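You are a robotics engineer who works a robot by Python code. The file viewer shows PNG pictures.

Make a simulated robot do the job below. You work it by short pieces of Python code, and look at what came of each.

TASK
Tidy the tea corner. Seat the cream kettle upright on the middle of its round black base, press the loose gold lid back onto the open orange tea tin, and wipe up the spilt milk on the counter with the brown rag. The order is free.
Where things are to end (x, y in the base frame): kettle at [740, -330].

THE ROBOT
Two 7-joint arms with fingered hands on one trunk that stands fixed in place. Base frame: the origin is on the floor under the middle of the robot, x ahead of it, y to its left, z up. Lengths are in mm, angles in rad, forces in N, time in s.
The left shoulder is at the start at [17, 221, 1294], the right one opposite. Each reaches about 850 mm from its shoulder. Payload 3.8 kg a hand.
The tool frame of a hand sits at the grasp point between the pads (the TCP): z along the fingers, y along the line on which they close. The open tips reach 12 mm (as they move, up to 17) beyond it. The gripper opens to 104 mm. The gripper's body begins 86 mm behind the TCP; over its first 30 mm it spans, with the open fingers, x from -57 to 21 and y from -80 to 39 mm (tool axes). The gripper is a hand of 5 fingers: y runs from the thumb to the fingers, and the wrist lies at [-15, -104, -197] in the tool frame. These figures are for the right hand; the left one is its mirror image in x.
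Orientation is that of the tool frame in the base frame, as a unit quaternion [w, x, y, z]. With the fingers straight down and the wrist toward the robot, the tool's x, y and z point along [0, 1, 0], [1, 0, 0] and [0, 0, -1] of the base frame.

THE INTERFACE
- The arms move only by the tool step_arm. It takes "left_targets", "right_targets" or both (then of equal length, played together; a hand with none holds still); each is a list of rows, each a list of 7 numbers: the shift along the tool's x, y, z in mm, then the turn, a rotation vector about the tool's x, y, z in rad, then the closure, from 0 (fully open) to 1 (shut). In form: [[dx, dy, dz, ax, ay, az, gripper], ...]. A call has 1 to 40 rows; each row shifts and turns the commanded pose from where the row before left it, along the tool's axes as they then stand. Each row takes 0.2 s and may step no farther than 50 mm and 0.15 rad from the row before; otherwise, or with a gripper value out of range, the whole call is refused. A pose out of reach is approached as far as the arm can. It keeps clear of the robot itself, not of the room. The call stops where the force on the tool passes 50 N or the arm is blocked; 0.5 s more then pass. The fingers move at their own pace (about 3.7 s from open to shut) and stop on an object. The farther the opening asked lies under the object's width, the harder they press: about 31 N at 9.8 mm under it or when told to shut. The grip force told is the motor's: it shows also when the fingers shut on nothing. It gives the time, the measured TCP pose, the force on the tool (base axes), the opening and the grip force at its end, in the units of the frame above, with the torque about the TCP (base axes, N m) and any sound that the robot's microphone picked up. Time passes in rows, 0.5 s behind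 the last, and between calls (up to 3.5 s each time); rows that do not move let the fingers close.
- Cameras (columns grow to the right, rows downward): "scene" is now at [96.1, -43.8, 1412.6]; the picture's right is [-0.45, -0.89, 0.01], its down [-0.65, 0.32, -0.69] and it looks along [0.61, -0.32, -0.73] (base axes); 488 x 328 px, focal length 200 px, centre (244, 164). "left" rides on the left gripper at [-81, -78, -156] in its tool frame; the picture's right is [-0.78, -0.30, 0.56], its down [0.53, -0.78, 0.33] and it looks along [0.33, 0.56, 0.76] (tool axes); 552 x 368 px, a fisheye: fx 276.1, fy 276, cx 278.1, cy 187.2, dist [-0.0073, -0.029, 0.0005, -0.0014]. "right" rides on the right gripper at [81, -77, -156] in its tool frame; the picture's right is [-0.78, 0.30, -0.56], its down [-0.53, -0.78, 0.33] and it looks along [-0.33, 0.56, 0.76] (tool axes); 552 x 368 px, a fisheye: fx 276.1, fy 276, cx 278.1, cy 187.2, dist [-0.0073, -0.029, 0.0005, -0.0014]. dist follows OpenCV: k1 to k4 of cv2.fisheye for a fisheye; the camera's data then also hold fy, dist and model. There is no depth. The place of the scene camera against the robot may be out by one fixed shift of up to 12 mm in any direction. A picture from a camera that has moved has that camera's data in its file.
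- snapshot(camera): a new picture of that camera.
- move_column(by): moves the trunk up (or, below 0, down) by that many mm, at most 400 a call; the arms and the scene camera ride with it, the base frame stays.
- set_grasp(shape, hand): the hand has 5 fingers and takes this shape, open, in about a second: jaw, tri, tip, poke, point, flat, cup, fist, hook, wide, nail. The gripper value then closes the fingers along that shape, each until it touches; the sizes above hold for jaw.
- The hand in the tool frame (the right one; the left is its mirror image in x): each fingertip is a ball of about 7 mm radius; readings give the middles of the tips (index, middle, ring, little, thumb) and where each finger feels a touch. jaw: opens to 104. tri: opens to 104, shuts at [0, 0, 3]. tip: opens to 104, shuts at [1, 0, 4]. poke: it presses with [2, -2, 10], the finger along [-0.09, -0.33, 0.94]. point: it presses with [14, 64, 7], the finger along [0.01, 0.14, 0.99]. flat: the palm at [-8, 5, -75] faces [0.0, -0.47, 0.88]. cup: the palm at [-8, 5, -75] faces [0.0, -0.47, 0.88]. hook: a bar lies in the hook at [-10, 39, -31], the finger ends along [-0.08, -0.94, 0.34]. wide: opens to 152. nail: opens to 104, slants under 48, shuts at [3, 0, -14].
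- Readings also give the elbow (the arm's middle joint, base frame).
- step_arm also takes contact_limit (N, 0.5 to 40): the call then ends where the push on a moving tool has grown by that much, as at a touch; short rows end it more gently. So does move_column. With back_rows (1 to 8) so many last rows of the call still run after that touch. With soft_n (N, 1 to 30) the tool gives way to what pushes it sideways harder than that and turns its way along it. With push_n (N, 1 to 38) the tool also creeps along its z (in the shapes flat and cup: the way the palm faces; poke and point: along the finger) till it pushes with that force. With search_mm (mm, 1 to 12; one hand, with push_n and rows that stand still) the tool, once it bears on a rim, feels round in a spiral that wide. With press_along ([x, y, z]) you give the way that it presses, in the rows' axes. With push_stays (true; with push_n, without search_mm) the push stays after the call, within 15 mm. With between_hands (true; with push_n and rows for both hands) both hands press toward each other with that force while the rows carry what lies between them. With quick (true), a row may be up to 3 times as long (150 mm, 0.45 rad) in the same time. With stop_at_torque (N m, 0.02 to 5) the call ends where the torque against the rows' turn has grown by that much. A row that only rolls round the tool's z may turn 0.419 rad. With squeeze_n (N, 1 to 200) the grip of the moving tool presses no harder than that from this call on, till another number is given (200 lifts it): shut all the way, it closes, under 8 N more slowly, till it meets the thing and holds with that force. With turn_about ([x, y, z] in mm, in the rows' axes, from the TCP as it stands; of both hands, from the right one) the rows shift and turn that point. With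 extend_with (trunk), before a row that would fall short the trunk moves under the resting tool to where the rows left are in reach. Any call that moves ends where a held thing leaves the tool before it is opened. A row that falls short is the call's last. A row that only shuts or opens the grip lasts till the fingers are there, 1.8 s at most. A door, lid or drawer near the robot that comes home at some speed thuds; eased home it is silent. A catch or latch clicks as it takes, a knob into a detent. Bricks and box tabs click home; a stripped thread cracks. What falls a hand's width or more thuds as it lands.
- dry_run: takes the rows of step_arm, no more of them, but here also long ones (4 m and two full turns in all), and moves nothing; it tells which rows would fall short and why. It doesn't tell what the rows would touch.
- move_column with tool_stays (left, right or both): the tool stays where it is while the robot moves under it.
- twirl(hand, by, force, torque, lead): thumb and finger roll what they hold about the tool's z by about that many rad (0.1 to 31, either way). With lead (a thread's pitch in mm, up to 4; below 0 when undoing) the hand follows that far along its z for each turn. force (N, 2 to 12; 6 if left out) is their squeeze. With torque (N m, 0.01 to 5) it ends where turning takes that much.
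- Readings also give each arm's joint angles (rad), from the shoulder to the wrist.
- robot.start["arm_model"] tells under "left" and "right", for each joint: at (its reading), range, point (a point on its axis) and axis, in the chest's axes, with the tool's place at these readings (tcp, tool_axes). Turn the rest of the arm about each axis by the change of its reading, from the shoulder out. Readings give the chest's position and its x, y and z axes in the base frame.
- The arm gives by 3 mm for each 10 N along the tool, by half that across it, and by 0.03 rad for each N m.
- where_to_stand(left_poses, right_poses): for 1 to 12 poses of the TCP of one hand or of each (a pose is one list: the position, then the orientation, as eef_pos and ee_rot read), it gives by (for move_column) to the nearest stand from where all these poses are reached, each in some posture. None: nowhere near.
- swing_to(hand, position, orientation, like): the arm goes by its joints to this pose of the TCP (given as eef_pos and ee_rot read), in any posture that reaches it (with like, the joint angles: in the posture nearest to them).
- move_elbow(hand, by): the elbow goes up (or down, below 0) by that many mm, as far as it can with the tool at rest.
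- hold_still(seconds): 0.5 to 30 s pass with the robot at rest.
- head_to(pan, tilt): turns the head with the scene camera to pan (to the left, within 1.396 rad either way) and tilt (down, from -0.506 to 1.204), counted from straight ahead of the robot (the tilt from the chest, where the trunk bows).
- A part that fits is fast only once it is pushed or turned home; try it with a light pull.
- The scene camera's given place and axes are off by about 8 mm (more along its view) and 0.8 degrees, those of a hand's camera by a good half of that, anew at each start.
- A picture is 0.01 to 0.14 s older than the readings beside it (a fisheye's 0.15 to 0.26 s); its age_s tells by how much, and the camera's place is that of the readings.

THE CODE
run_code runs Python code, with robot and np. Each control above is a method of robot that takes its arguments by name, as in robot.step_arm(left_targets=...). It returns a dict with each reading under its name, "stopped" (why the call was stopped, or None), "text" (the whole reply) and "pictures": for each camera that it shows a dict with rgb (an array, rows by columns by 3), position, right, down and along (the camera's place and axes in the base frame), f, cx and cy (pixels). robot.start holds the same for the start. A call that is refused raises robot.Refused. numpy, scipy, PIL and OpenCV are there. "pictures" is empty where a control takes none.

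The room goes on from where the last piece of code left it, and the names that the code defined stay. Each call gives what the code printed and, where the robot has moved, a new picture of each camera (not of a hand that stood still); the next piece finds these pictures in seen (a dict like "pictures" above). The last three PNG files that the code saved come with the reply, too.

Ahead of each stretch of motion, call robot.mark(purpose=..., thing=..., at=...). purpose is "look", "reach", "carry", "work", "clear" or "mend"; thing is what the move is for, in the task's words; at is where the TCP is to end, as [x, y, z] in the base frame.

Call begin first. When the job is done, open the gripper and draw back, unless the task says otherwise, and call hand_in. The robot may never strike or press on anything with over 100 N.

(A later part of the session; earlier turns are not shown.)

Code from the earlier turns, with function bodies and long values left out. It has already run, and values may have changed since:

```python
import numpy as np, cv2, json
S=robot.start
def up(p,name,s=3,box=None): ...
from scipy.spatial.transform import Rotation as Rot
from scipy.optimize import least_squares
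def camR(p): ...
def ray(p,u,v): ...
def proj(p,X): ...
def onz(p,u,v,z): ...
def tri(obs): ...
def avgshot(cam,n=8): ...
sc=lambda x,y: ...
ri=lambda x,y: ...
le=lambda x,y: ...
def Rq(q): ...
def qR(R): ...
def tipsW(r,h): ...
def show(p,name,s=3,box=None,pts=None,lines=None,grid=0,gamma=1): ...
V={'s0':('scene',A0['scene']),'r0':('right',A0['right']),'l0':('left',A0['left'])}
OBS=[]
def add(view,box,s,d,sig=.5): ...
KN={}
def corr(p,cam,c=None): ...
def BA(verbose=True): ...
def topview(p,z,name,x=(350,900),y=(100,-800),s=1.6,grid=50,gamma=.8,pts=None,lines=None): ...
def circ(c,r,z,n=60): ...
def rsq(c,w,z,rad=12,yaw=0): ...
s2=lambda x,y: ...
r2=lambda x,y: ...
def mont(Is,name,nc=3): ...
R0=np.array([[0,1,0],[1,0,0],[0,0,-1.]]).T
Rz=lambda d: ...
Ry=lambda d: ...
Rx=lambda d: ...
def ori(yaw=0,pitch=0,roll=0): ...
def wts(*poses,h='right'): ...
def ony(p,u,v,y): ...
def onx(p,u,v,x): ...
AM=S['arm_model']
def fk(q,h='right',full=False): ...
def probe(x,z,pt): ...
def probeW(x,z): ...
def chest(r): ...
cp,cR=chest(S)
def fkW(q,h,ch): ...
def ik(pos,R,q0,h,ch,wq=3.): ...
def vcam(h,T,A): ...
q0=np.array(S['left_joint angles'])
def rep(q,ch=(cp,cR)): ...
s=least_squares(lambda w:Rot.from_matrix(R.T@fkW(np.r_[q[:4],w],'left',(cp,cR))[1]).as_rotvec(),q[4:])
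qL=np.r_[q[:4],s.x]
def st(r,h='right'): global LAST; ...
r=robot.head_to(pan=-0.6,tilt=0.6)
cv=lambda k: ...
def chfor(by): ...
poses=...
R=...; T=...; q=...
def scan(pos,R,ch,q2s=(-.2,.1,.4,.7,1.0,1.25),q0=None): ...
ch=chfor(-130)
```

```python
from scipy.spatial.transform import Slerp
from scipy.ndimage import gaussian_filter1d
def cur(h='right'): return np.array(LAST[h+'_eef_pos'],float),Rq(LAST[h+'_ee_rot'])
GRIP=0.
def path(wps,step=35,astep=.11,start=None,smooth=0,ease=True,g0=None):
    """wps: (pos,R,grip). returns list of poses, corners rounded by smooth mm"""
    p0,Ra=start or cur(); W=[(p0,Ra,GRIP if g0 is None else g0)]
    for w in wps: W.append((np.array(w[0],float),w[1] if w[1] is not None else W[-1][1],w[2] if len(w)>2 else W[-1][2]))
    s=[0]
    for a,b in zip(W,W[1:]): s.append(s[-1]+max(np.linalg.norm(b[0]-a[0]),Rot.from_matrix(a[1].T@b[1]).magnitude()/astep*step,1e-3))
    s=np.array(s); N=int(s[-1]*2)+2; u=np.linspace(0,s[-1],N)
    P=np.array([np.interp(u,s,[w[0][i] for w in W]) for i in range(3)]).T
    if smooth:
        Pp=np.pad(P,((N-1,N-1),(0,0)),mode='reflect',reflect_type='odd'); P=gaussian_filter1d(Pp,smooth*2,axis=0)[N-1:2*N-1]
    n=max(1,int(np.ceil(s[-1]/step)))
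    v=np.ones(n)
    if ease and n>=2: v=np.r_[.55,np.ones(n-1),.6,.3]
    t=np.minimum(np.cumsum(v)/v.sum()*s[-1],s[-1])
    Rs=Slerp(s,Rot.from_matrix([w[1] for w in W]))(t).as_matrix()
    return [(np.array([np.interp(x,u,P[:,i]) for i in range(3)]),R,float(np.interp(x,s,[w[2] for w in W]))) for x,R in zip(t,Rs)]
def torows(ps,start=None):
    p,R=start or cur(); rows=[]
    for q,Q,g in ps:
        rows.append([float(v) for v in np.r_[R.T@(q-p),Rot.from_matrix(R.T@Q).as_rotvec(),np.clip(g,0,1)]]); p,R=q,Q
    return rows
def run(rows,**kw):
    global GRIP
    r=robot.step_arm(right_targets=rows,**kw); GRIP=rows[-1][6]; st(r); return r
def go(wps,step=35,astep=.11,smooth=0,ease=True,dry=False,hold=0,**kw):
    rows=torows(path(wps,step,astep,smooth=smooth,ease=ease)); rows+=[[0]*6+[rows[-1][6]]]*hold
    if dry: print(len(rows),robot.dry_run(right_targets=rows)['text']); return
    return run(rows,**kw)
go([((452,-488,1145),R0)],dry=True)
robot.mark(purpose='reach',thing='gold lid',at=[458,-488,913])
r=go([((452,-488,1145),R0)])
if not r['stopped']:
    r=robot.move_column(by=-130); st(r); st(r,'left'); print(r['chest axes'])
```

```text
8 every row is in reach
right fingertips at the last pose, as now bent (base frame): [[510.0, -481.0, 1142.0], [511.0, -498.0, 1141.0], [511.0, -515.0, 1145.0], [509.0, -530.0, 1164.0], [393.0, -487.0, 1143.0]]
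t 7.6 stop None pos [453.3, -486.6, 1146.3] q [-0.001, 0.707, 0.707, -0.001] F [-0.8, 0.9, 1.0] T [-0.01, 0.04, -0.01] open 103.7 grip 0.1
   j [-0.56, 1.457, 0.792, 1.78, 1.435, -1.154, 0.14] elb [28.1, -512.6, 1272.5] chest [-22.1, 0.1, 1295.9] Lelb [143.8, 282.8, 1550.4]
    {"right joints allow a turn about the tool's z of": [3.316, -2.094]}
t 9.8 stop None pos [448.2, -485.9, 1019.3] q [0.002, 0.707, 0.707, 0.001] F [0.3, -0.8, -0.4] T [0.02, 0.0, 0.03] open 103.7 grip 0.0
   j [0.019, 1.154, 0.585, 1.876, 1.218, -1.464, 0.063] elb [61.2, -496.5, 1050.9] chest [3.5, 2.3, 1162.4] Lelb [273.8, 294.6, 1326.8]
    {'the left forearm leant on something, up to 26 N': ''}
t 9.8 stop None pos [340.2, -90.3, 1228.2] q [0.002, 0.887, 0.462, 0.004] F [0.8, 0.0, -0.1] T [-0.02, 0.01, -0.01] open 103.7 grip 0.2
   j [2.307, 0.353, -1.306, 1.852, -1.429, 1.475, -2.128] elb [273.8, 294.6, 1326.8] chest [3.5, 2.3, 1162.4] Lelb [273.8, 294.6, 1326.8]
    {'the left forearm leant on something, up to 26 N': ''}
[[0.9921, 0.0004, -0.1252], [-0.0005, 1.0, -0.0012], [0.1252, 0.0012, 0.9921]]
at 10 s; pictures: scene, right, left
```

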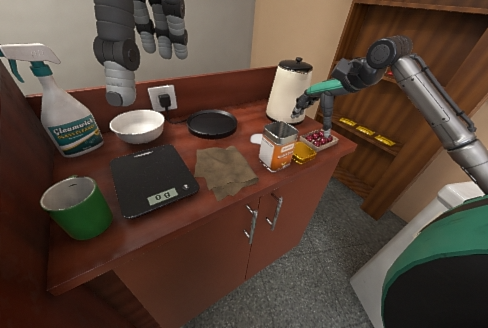

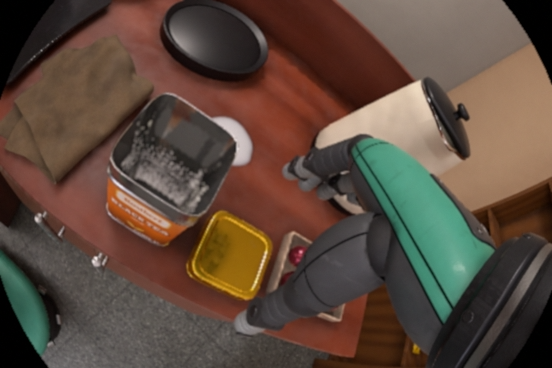

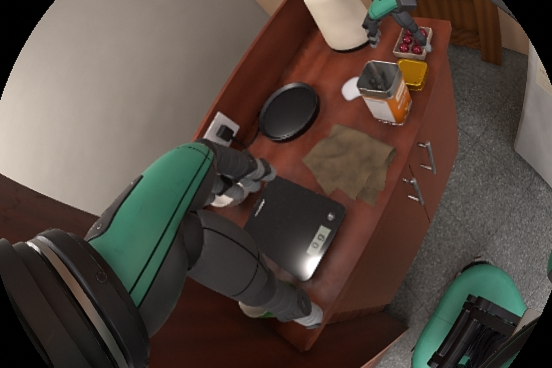

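```python
T,A,P=fkW(LAST['left_joint angles'],'left',chest(LAST)); ax=(P[5]-P[1])/np.linalg.norm(P[5]-P[1])
for a in (-60,-45,-30,-15,0,15,30,45,60): print(a,(P[1]+Rot.from_rotvec(ax*np.radians(a)).apply(P[3]-P[1])).round())
robot.mark(purpose='mend',thing='left elbow off the tall cabinet',at=[340,-90,1228])
r=robot.move_elbow(hand='left',by=85); st(r,'left'); print(r['text'])
```

```text
-60 [ 329.  160. 1154.]
-45 [ 334.  206. 1192.]
-30 [ 325.  246. 1235.]
-15 [ 304.  277. 1281.]
0 [ 271.  298. 1326.]
15 [ 229.  307. 1368.]
30 [ 182.  302. 1404.]
45 [ 131.  285. 1430.]
60 [  81.  257. 1446.]
t 11.2 stop None pos [346.4, -91.8, 1225.8] q [0.0, 0.886, 0.463, 0.001] F [0.0, -0.2, 0.0] T [0.03, 0.02, -0.01] open 103.7 grip 0.1
   j [2.787, 0.363, -1.78, 1.852, -1.03, 1.091, -2.267] elb [183.2, 296.2, 1404.6] chest [7.9, 0.2, 1163.9] Lelb [183.2, 296.2, 1404.6]
    {'the left forearm leant on something, up to 21 N': ''}
time: 11.2
left_eef_pos: [346.4, -91.8, 1225.8]
left_ee_rot: [0.0, 0.886, 0.463, 0.001]
left_contact_force: [0.0, -0.2, 0.0]
left_ft_torque: [0.03, 0.02, -0.01]
left_opening: 103.7
left_grip_force: 0.1
left_shape: jaw
left_fingertips: [[-6.1, 57.7, 2.9], [12.0, 59.3, 4.6], [28.3, 60.8, 0.3], [42.5, 57.2, -19.0], [0.3, -58.4, 2.8]]
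left_joint angles: [2.787, 0.363, -1.78, 1.852, -1.03, 1.091, -2.267]
left_elbow: [183.2, 296.2, 1404.6]
right_eef_pos: [452.0, -486.4, 1015.0]
right_ee_rot: [0.0, 0.707, 0.707, 0.0]
right_contact_force: [-0.3, 0.8, -0.5]
right_ft_torque: [0.01, 0.02, 0.02]
right_opening: 103.7
right_grip_force: 0.0
right_shape: jaw
right_fingertips: [[5.9, 57.6, 3.1], [-11.2, 58.8, 3.9], [-28.7, 58.6, 0.3], [-43.6, 57.0, -19.7], [0.1, -58.8, 1.9]]
right_joint angles: [0.017, 1.154, 0.585, 1.876, 1.218, -1.463, 0.061]
right_elbow: [61.2, -496.5, 1050.9]
the left forearm leant on something, up to 21 N
trunk travel left (down, up): [-235.0, 221.0]
chest position: [7.9, 0.2, 1163.9]
chest axes: [[0.9917, 0.0, -0.1286], [0.0, 1.0, -0.0001], [0.1286, 0.0001, 0.9917]]
head pan, tilt: [-0.599, 0.599]
at 11 s; pictures: scene, right, left
```

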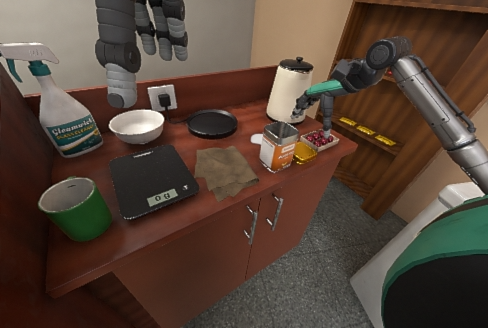

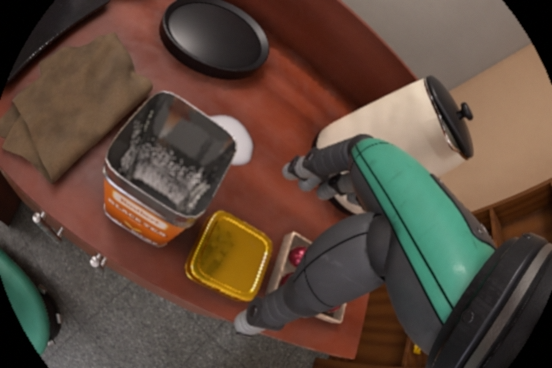

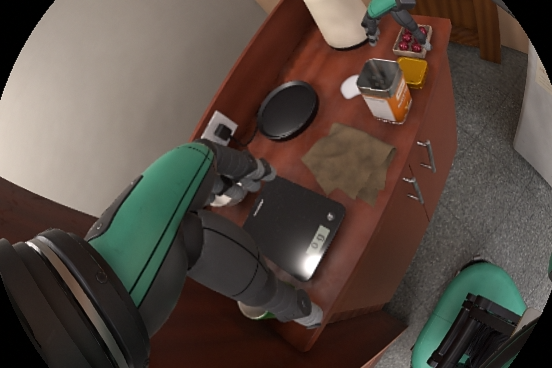

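```python
r=robot.hold_still(seconds=0.5); st(r); R2=LAST
V['l2']=('left',avgshot('left')); V['s2']=('scene',avgshot('scene')); V['r2']=('right',avgshot('right'))
Ls=[rsq((473,-403),74,1005),rsq((458,-497),78,918),circ((678,-633),59,1090),circ((739,-331),88,914)]
show(cv('r2'),'a.png',4,(0,0,380,330),gamma=.7,lines=Ls)
show(cv('l2'),'b.png',5,(190,0,470,290),gamma=.7)
show(cv('s2'),'c.png',5,(90,50,370,230),gamma=.7)
```

```text
t 11.7 stop None pos [452.1, -486.5, 1014.7] q [0.0, 0.707, 0.707, 0.0] F [0.4, -0.9, 0.0] T [-0.01, -0.03, 0.0] open 103.7 grip 0.0
   j [0.017, 1.152, 0.585, 1.876, 1.218, -1.463, 0.061] elb [61.2, -496.5, 1050.9] chest [8.0, 0.1, 1163.9] Lelb [183.2, 296.2, 1404.6]
    {'left_mean force': [0.46, -0.31, -0.1], 'right_mean force': [-0.04, -0.03, -0.31]}
at 12 s; pictures: scene, a.png, b.png, c.png
```

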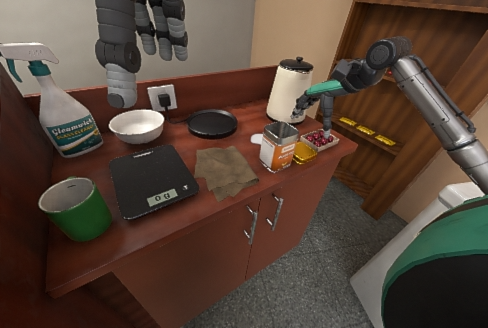

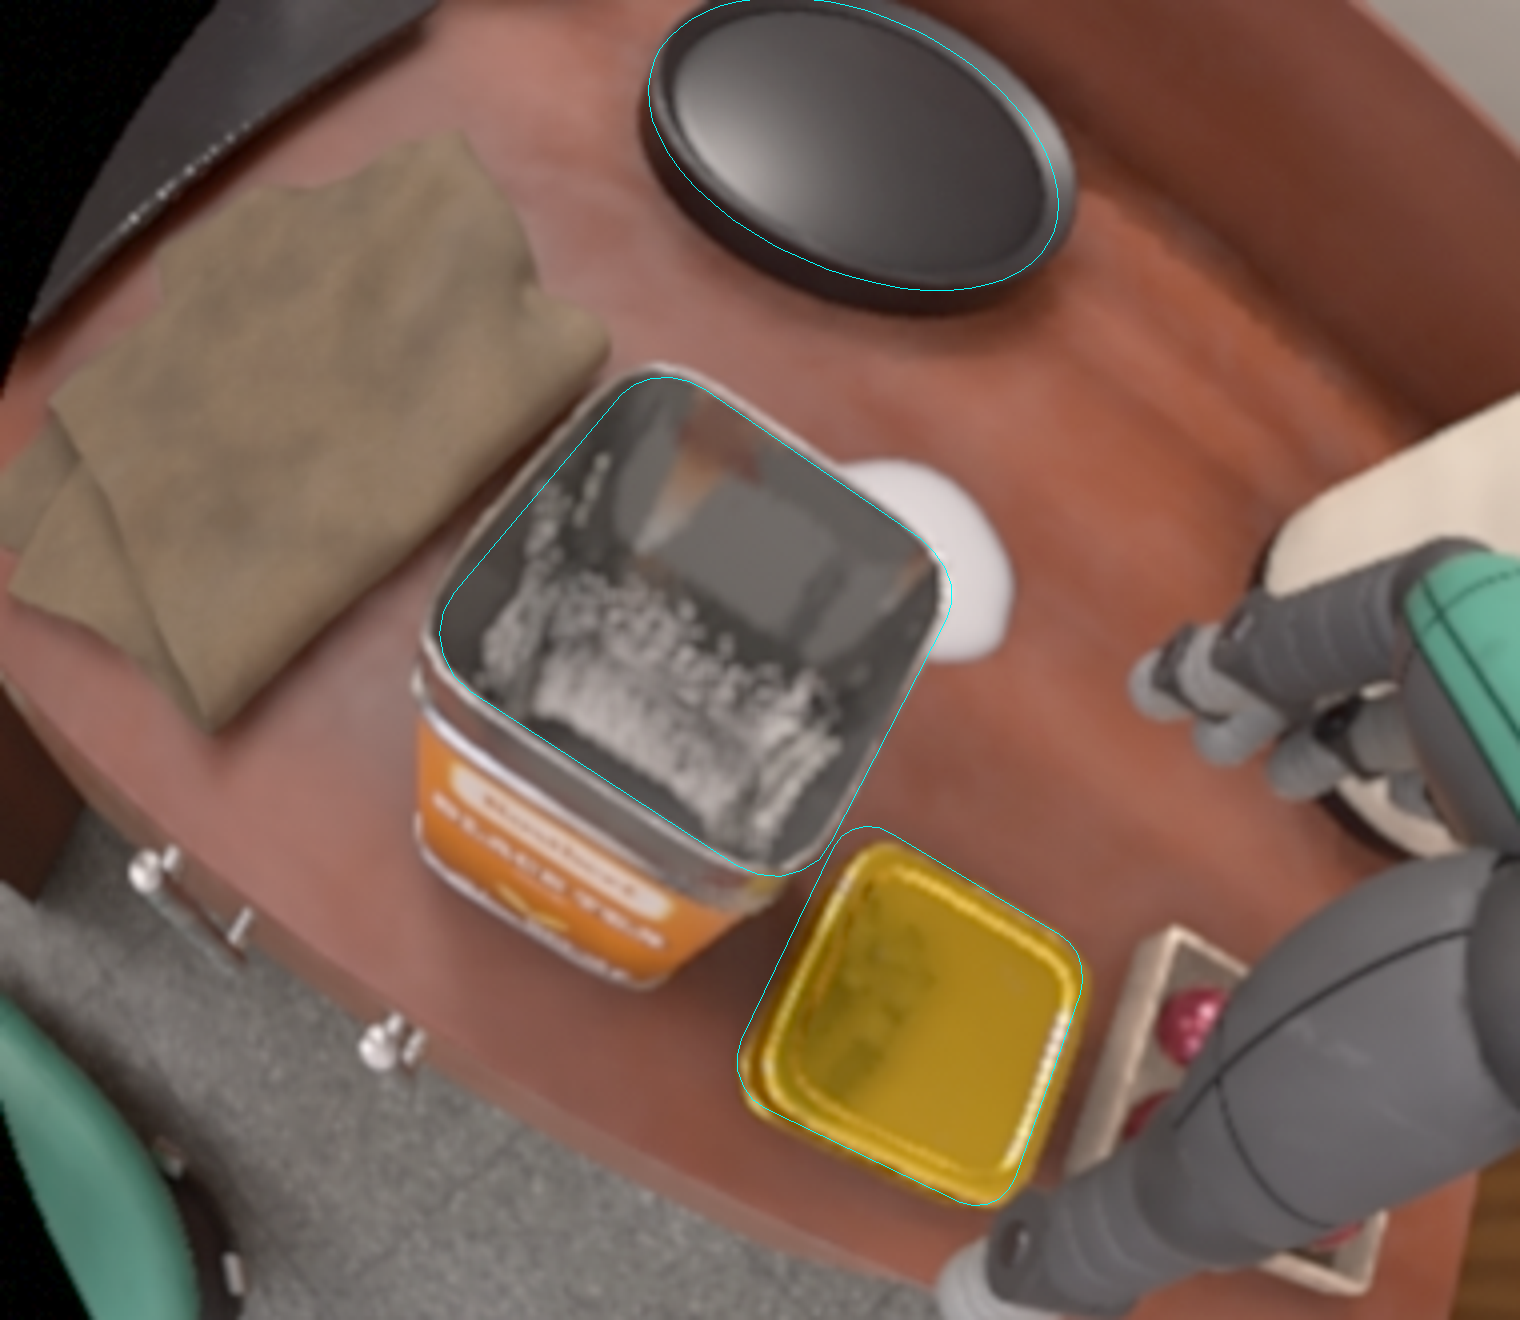

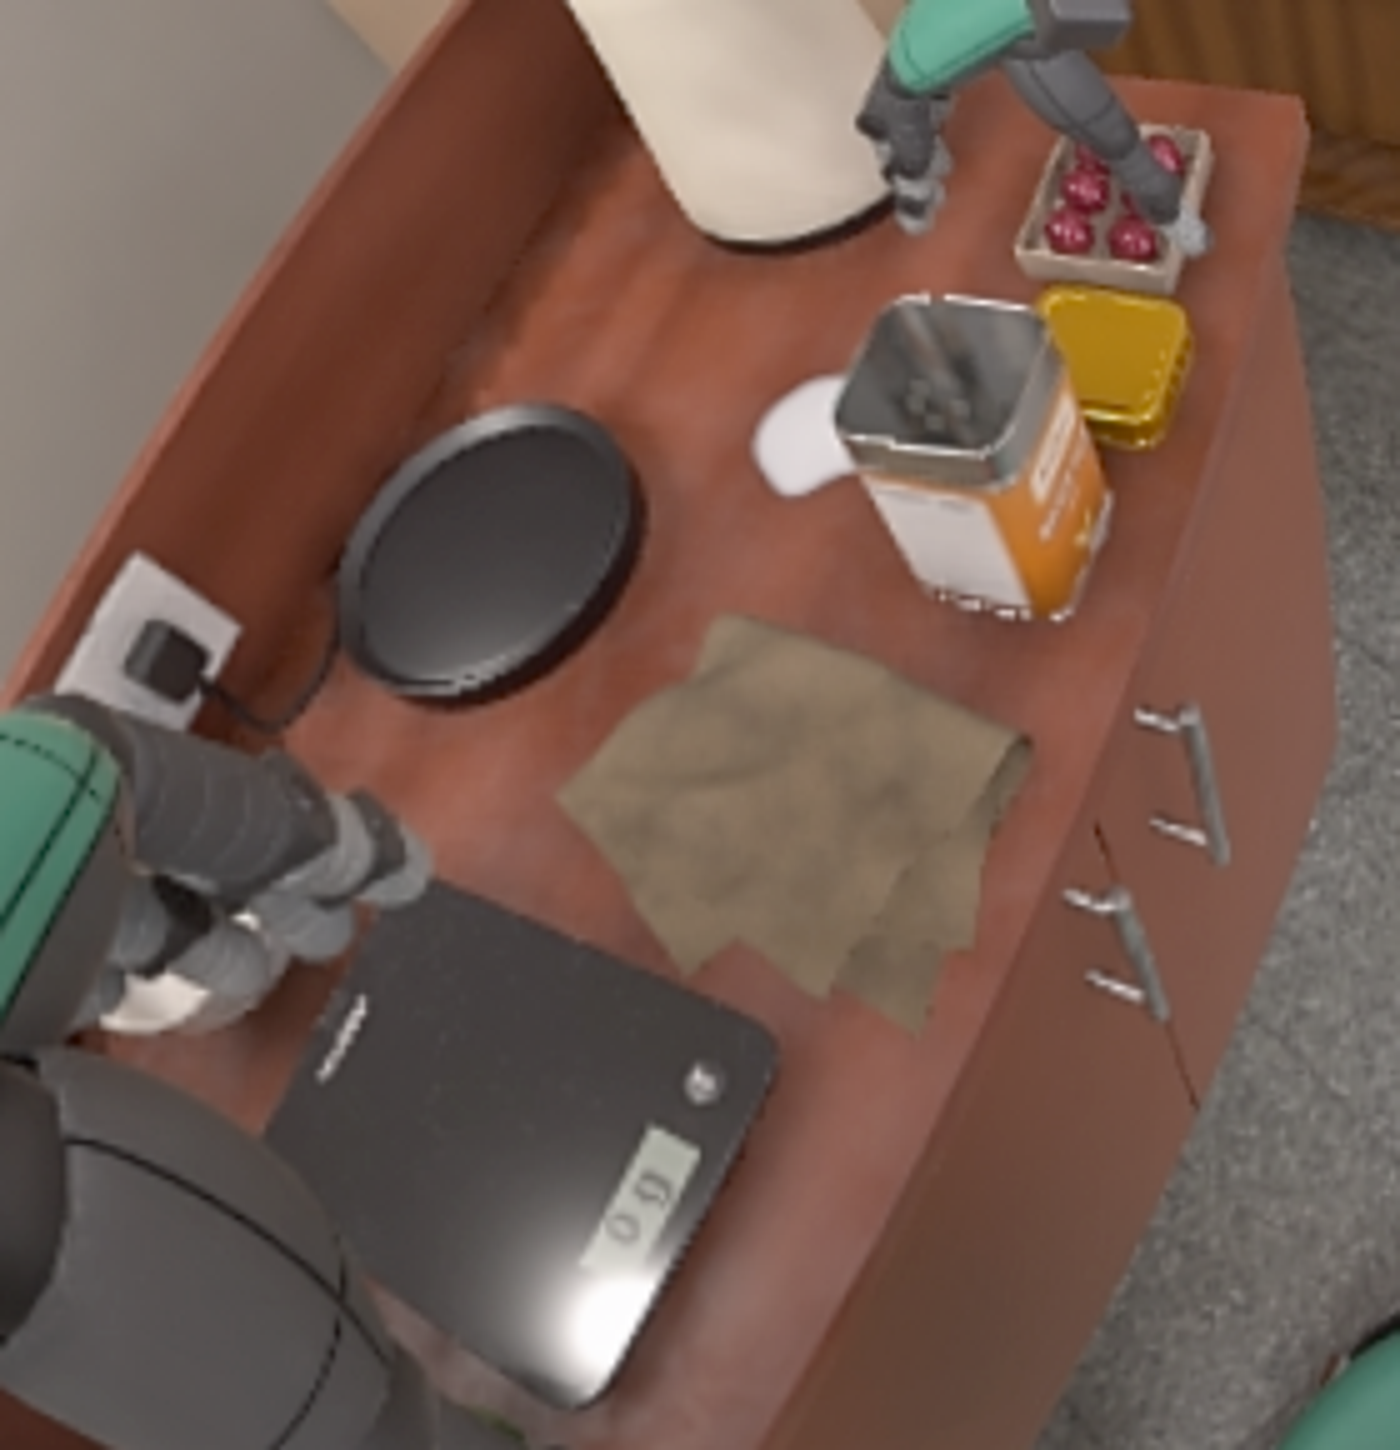

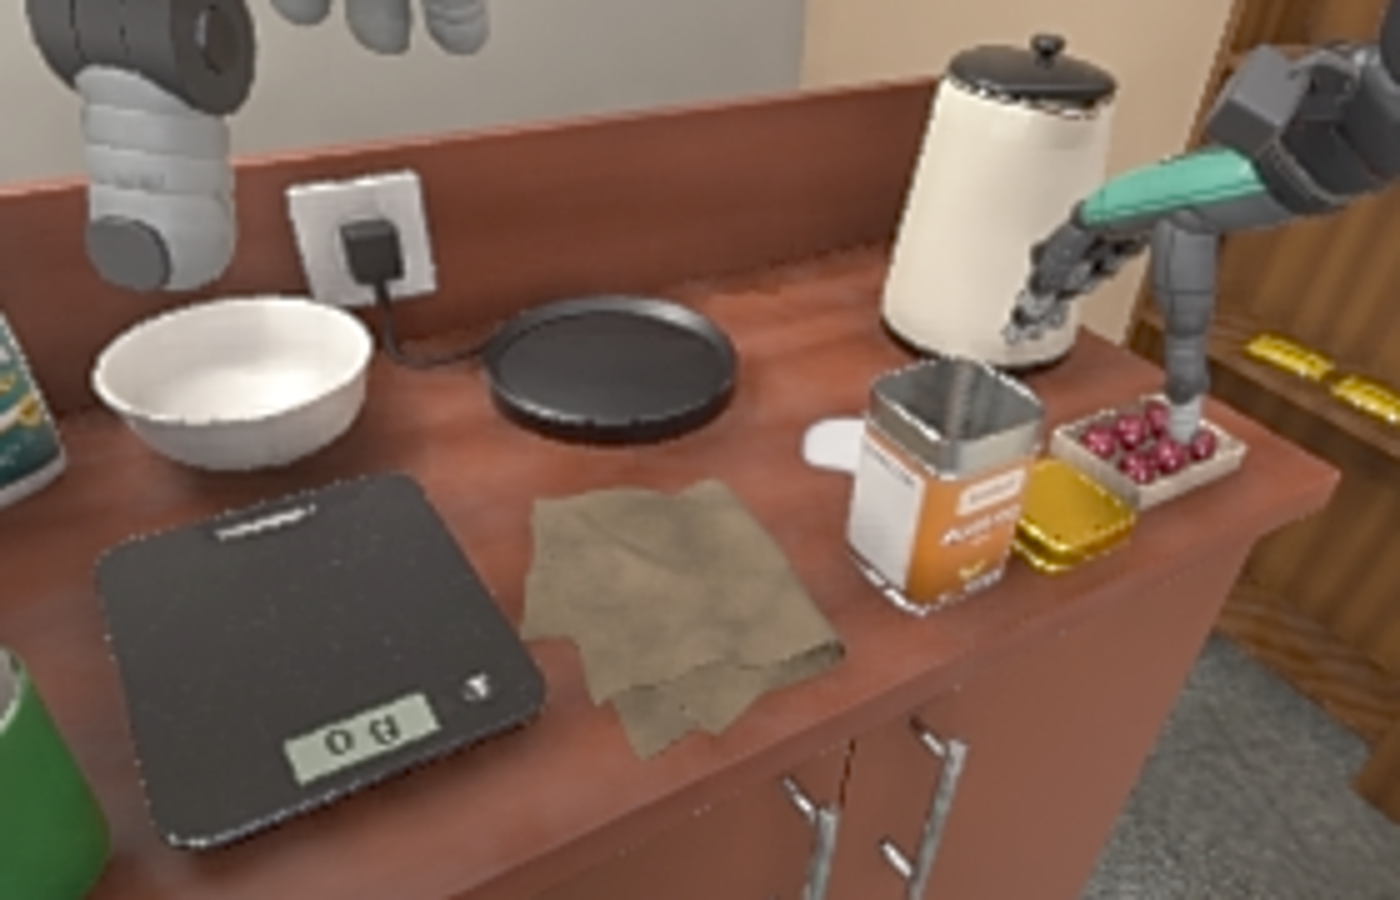

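```python
add('r2',(0,0),4,dict(ragBL=(458,127),ragF2=(7,594),ragF3=(49,405),hLt=(145,872),hRt=(378,1049),ch1=(1197,1027)),.8)
add('l2',(190,0),5,dict(dTL=(580,1262),dTR=(652,1125),dBR=(701,1150),logo=(343,1039),button=(704,1085),sTR=(139,551),sBR=(242,632),ragBL=(554,795),ragFL=(920,1036),ragF2=(974,948),ragF3=(824,1000),ragL=(688,977),hRb=(1221,859),hLb=(1161,1016),hRt=(1189,713),hLt=(1117,898),ch1=(1070,230),ch2=(1133,237),ch3=(1086,187),cc=(1302,97)))
add('s2',(90,50),5,dict(dTL=(281,742),dTR=(421,693),dBR=(441,728),dBL=(298,785),logo=(265,523),button=(477,687),sTR=(417,172),sBR=(437,290),ragBL=(531,501),ragFL=(641,761),ragF2=(715,735),ragF3=(594,706),ragL=(520,639),hRt=(958,748),hLt=(828,815),ch1=(1100,442),ch2=(1138,468),ch3=(1132,431),ch4=(1169,456),cc=(1340,473),bowl=(233,358)))
add('l0',(255,30),5,dict(ragF3=(869,949),hRt=(1320,871),hLt=(1160,1001)))
add('r0',(10,0),5,dict(hRt=(878,1095),hLt=(680,966)))
add('s0',(100,40),5,dict(cc=(1366,528)))
tw=tipsW(R2,'right'); KN['r2t0']=tw[0];KN['r2t4']=tw[4]
add('s2',(90,50),5,dict(r2t0=(1017,330),r2t4=(1184,429)),1.)
add('l2',(190,0),5,dict(r2t0=(916,217),r2t4=(1191,238)),1.)
OBS[:]=[o for o in OBS if o[0] not in('lid','bowl')]
BA()
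Is=[topview(cv(c),1005,None,x=(420,530),y=(-348,-458),s=4.5,grid=10,lines=[rsq((473,-403),74,0)]) for c in ('r2','l2','s2','r0','l0','l1')]; mont(Is,'a.png')
Is=[topview(cv(c),916,None,x=(403,513),y=(-445,-555),s=4.5,grid=10,lines=[rsq((458,-500),78,0)]) for c in ('r2','l2','s2','r0','l0','l1')]; mont(Is,'b.png')
```

```text
scene [-13.14   2.14   6.77] [-0.65 -0.66 -0.45]
right [ 0.71 -0.23  4.2 ] [-0.41  0.1   0.  ]
left [ 0.11 -1.68 -5.98] [-0.25 -0.24  0.16]
base [ 737.78 -329.22  912.82] [2.52 1.23 2.87]
button [ 482.98 -132.09  918.19] [1.32 0.71 2.46]
cc [ 398.62 -723.86  900.8 ] [3.42 9.18 6.71]
ch1 [ 496.26 -578.52  912.08] [2.24 3.04 3.66]
ch2 [ 461.35 -577.18  913.35] [2.56 3.83 4.02]
ch3 [ 495.57 -610.09  912.95] [3.04 4.4  4.31]
ch4 [ 462.13 -609.94  911.73] [3.22 4.68 4.56]
dBL [469.37 -47.48 916.82] [1.03 0.75 1.91]
dBR [ 469.72 -109.35  916.81] [1.02 0.68 1.91]
dTL [495.55 -47.42 916.82] [1.08 0.71 1.9 ]
dTR [ 495.   -109.    916.82] [1.08 0.69 1.91]
hLb [ 387.94 -282.1   654.93] [1.69 1.45 5.08]
hLt [ 389.33 -281.67  828.74] [0.91 0.93 2.24]
hRb [ 388.76 -376.87  655.  ] [1.76 1.89 5.09]
hRt [ 389.32 -375.45  826.88] [0.95 1.07 2.28]
logo [658.73 -76.79 916.44] [1.77 0.86 2.08]
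mug [499.62  62.87 991.31] [1.58 1.43 2.71]
ragBL [ 625.14 -218.77  904.81] [1.56 0.83 2.07]
ragF2 [ 412.99 -221.53  904.7 ] [0.86 0.79 1.77]
ragF3 [ 461.41 -182.17  899.78] [1.01 0.79 1.99]
ragFL [ 418.75 -185.02  901.12] [1.04 0.78 2.21]
ragFR [ 423.93 -306.16  907.9 ] [1.3  1.07 2.83]
ragL [ 521.58 -168.53  899.63] [1.55 0.77 2.64]
sBL [ 860.76 -161.74  932.77] [3.84 1.25 3.09]
sBR [ 859.13 -244.95  932.7 ] [3.65 1.14 2.99]
sTR [ 858.93 -245.32 1018.21] [3.7  1.12 2.57]
tintop [ 470.05 -399.16 1007.22] [2.01 1.71 3.08]
[('base', 's0', array([0.2, 1.1])), ('r0t0', 'r0', array([0.8, 1.3])), ('r0t1', 'r0', array([0.1, 1.5])), ('r0t2', 'r0', array([-0.1,  2.5])), ('r0t4', 'r0', array([ 0.6, -2. ])), ('l0t2', 'l0', array([ 1. , -0.7])), ('l0t4', 'l0', array([ 0.4, -2.4])), ('r2t4', 'l2', array([-1.4, -0.8]))] 43.395584669838854
at 12 s; pictures: a.png, b.png
```

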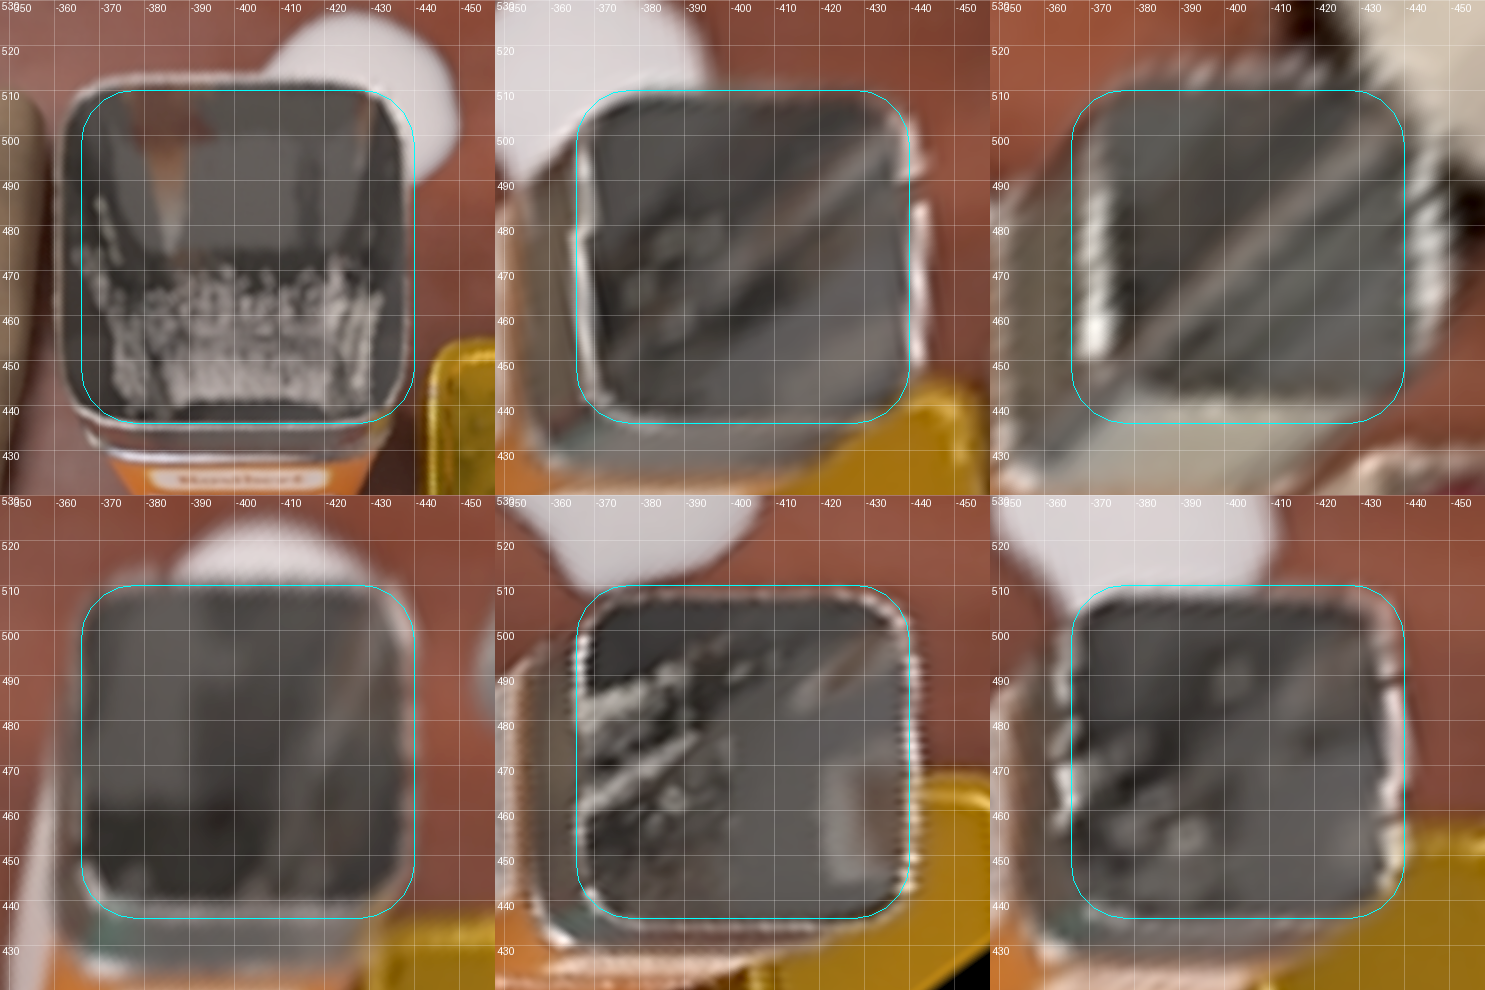

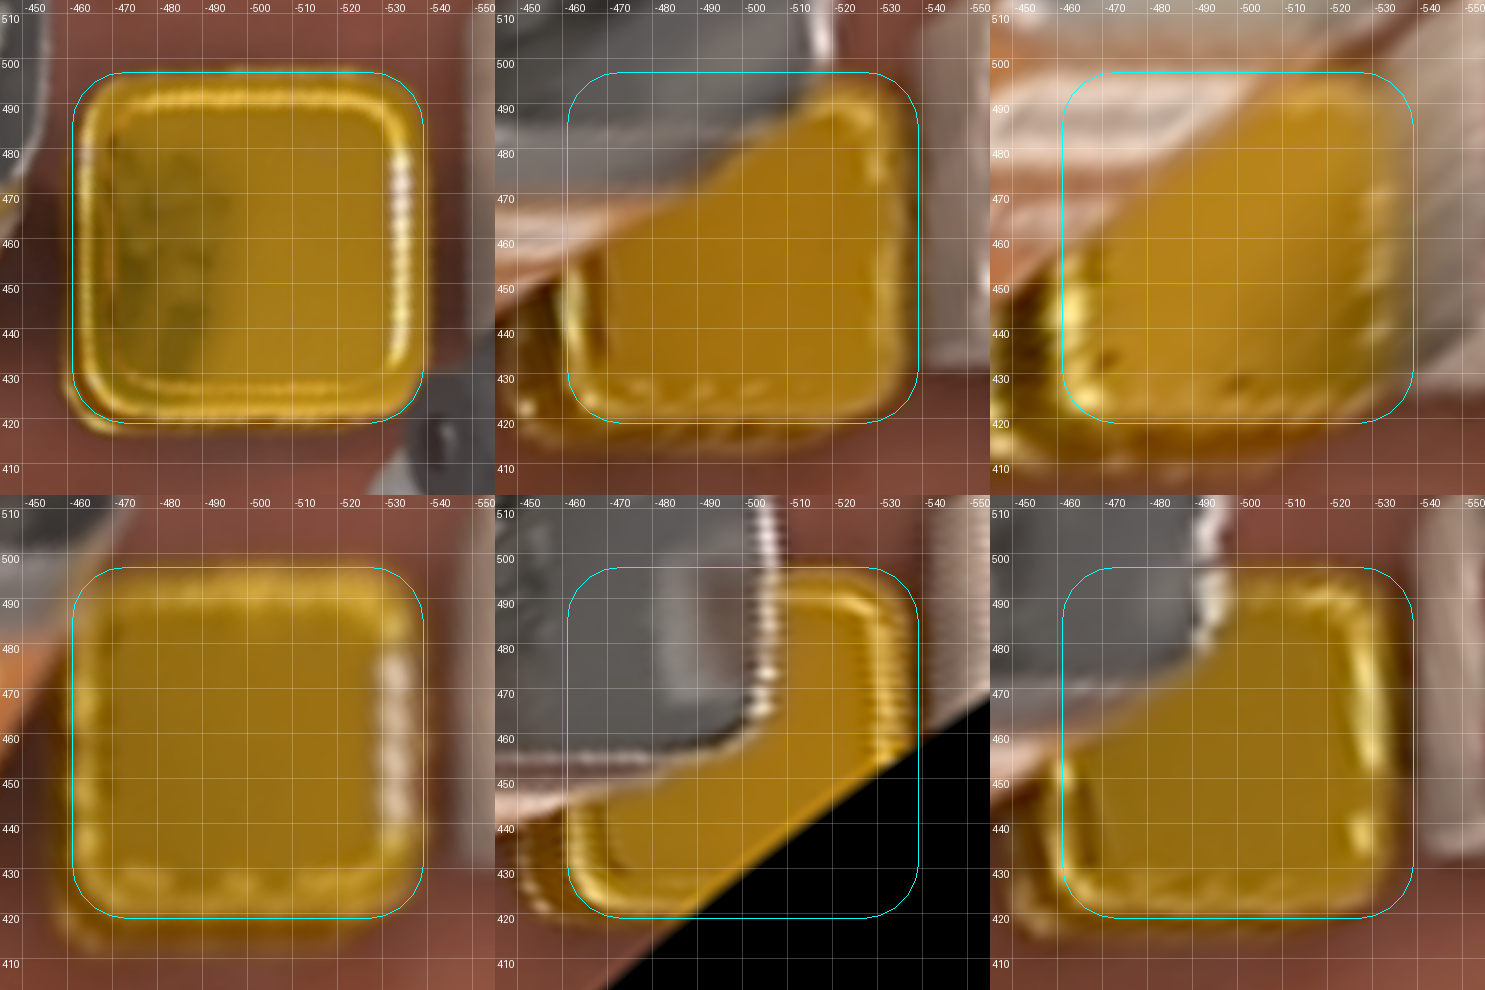

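```python
robot.mark(purpose='reach',thing='gold lid',at=[458,-491,916])
r=go([((458,-491,934),R0,.08)],step=25); print(r['right_fingertips'])
V['r3']=('right',avgshot('right')); R3=LAST
Ls=[rsq((471.5,-399),75,1008),rsq((458,-499),77,916),rsq((458,-499),79,900),rsq((471.5,-399),77,900)]
show(cv('r3'),'a.png',3.5,(0,0,400,368),gamma=.7,lines=Ls,pts=tipsW(r,'right'))
p=avgshot('left'); show(corr(p,'left'),'b.png',8,(330,0,470,140),gamma=.7,pts=tipsW(r,'right'))
```

```text
t 13.3 stop None pos [459.4, -492.7, 934.7] q [0.0, 0.707, 0.707, -0.001] F [-0.9, 0.2, 1.0] T [-0.01, -0.03, 0.0] open 93.6 grip 0.0
   j [-0.061, 1.03, 0.517, 1.857, 1.108, -1.321, -0.002] elb [47.5, -479.6, 1017.7] chest [8.1, -0.0, 1163.9] Lelb [183.2, 296.2, 1404.6]
    {"right joints allow a turn about the tool's z of": [1.571, -1.92]}
[[5.6, 55.4, 3.9], [-11.5, 55.2, 3.5], [-26.8, 55.9, -0.6], [-43.3, 54.2, -16.5], [0.7, -55.5, 3.6]]
at 13 s; pictures: scene, right, a.png, b.png
```

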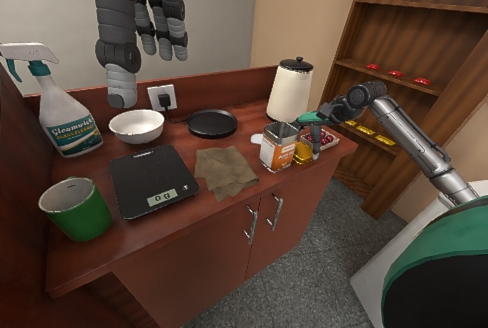

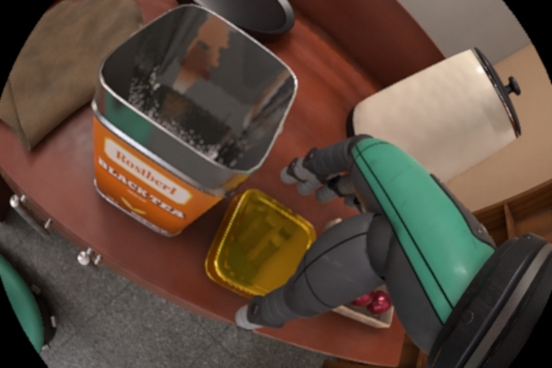

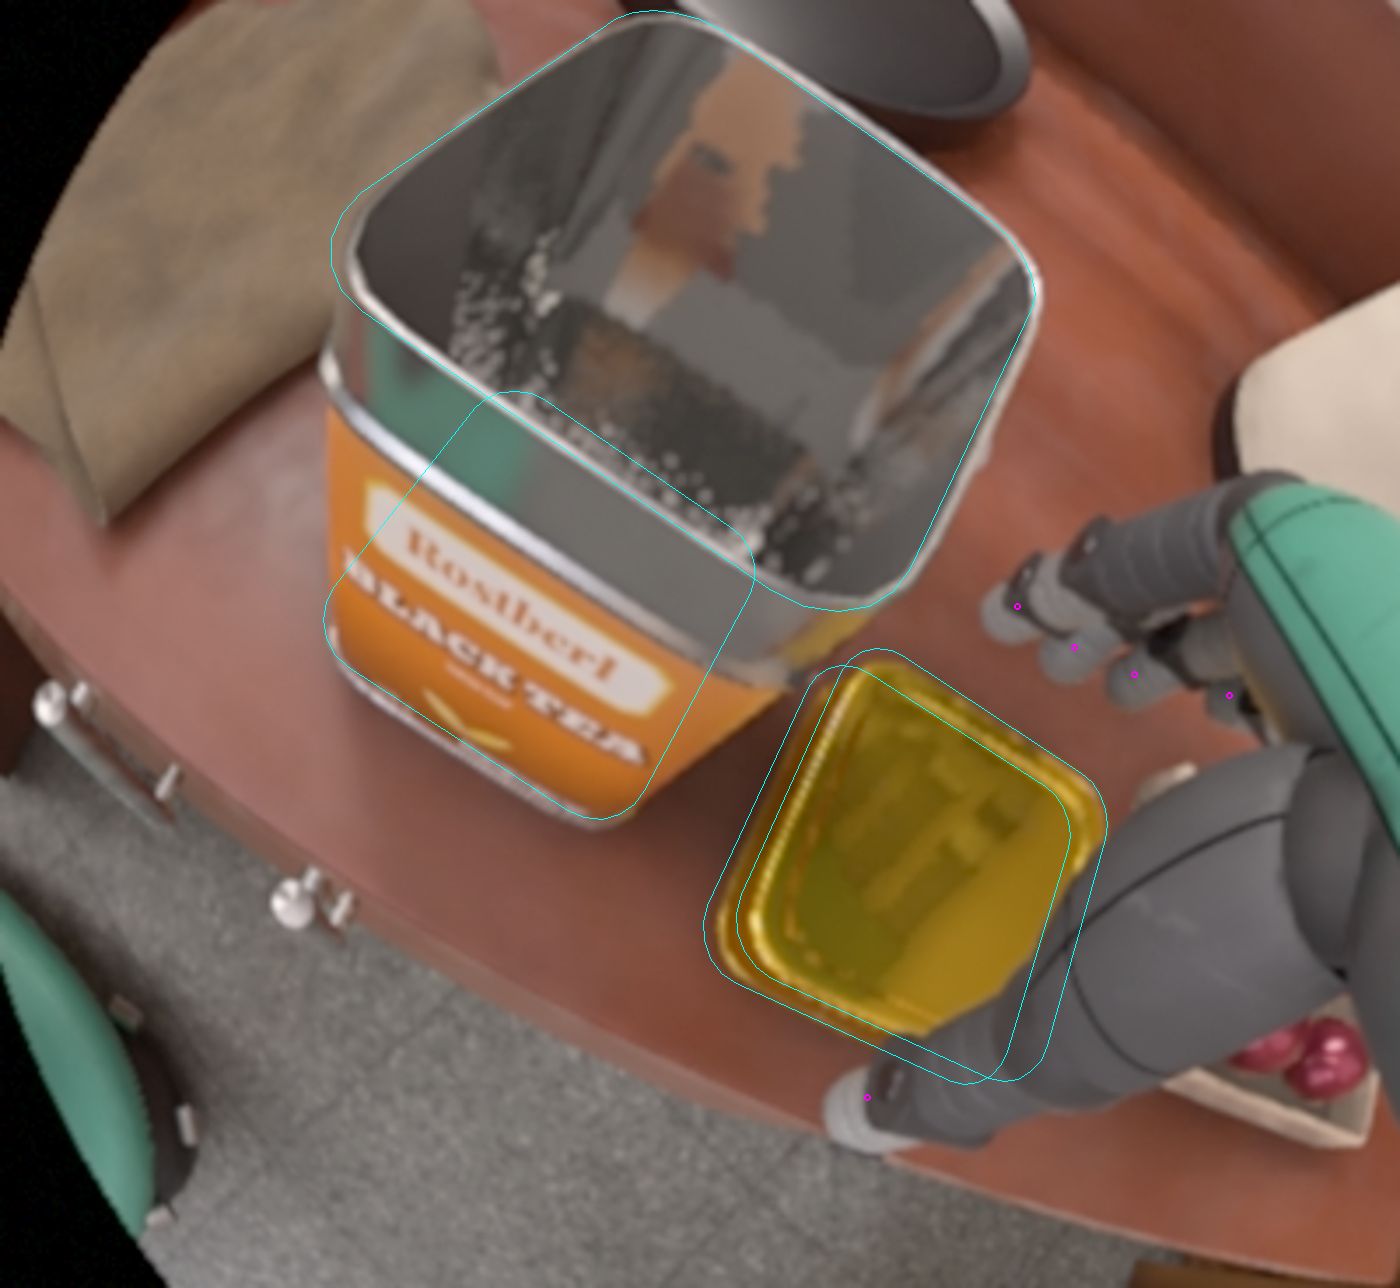

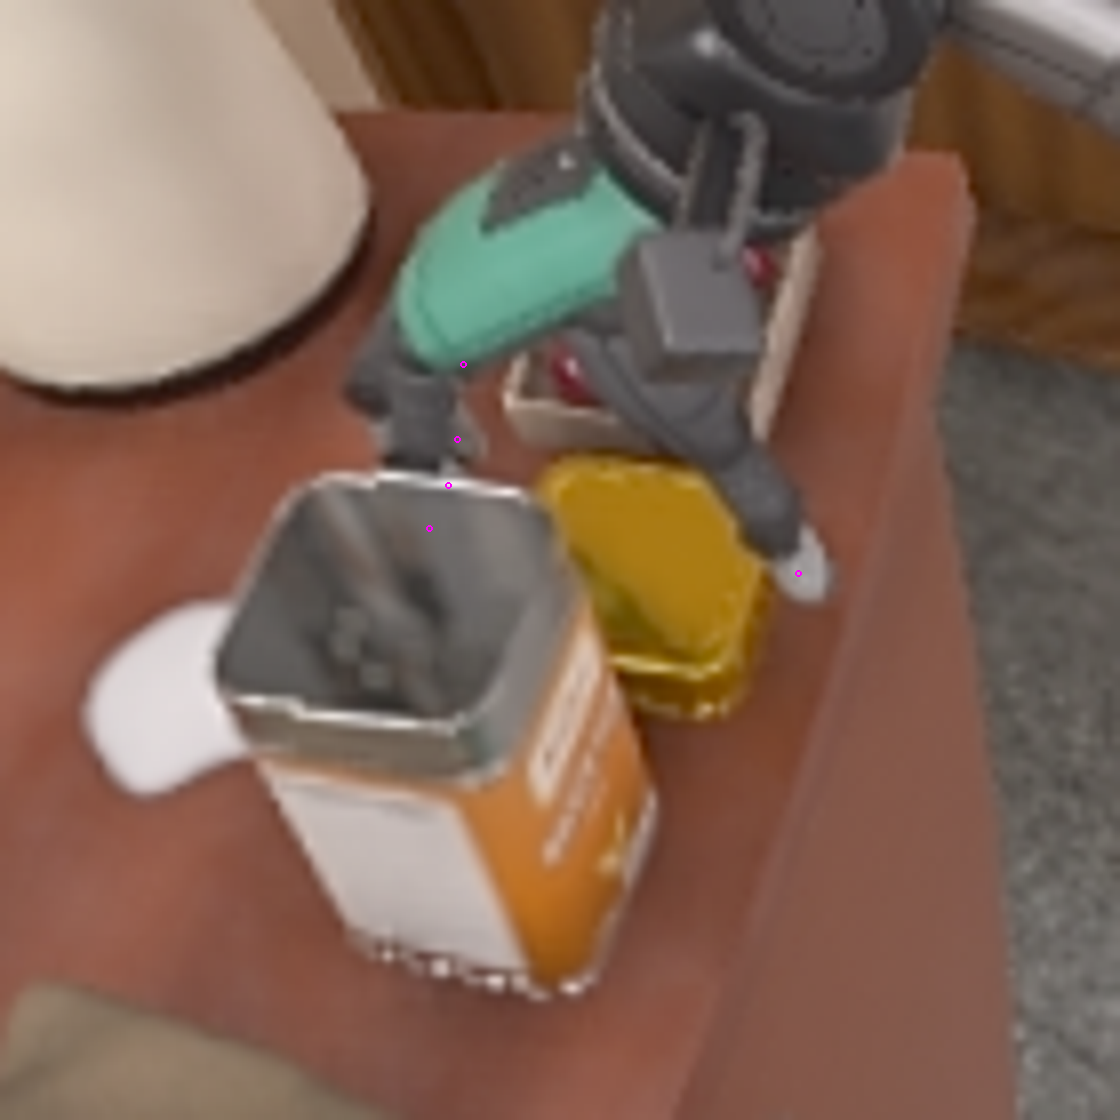

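```python
from scipy.ndimage import map_coordinates
def sdrsq(P,c,w,rad,yaw):
    d=(P[:,:2]-c)@np.array([[np.cos(yaw),-np.sin(yaw)],[np.sin(yaw),np.cos(yaw)]])
    q=np.abs(d)-(w/2-rad); return np.linalg.norm(np.maximum(q,0),axis=1)+np.minimum(q.max(1),0)-rad
def dense(L,n):
    s=np.r_[0,np.cumsum(np.linalg.norm(np.diff(L,axis=0),axis=1))]; t=np.linspace(0,s[-1],n,endpoint=False)
    return np.array([np.interp(t,s,L[:,i]) for i in range(3)]).T
def ridge(p,L,rng=5,n=120,thr=8):
    g=p['rgb'].astype(float).mean(2); uv=proj(p,dense(L,n)); tn=np.roll(uv,-1,0)-np.roll(uv,1,0); nn=np.c_[tn[:,1],-tn[:,0]]; nn/=np.linalg.norm(nn,axis=1)[:,None]
    out=[];ts=np.arange(-rng-3,rng+3.01,.1)
    for a,b in zip(uv,nn):
        q=a+ts[:,None]*b; v=map_coordinates(g,[q[:,1],q[:,0]],order=3,mode='nearest')
        sc_=v[30:-30]-np.maximum(v[5:-55],v[55:-5]); i=np.argmax(sc_)
        if sc_[i]>thr: out.append(q[30+i])
    return np.array(out)
RIM={k:ridge(cv(k),rsq((471.5,-399.5),74.5,1007.5,14)) for k in('r2','r3')}
def f(x): return np.concatenate([sdrsq(np.array([onz(cv(k),u,v,x[2]) for u,v in RIM[k]]),x[:2],x[3],x[4],x[5]) for k in RIM])
s=least_squares(f,[471.5,-399,1008,75,14,0],loss='soft_l1',f_scale=.3); print(s.x,np.degrees(s.x[5]),np.std(s.fun),[len(v) for v in RIM.values()])
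TIN=s.x.copy()
for k in RIM:
    P_=np.array([onz(cv(k),u,v,TIN[2]) for u,v in RIM[k]]); s=least_squares(lambda x:sdrsq(P_,x[:2],x[2],x[3],x[4]),[471,-399,75,14,0],loss='soft_l1',f_scale=.3); print(k,s.x,np.degrees(s.x[4]),np.std(s.fun))
for k,r_ in (('r0',S),('r2',R2),('r3',R3)):
    R=Rq(r_['right_ee_rot']); print(k,R.T@(V[k][1]['position']-r_['right_eef_pos']),V[k][1]['position'])
Is=[topview(cv(c),z,None,x=(403,513),y=(-445,-555),s=5.5,grid=10,lines=[rsq((458,-500),77,0,15)]) for z in (916,900) for c in ('r2','r3')]; mont(Is,'b.png',2)
```

```text
[ 473.17 -399.86 1006.79   76.59   15.96   -0.  ] -0.019040615119853263 0.4483463196121457 [99, 110]
r2 [ 473.06 -399.72   76.68   15.26   -0.  ] -0.015629365614541247 0.531759630055021
r3 [ 473.28 -400.05   76.34   15.84    0.  ] 0.09642443773885505 0.2741394662114517
r0 [  83.6  -77.2 -155.9] [ 203.2 -305.1 1348.5]
r2 [  81.   -77.5 -157.2] [ 374.6 -405.5 1171.9]
r3 [  82.38  -78.32 -155.71] [ 381.3 -410.1 1090.4]
at 13 s; pictures: b.png
```

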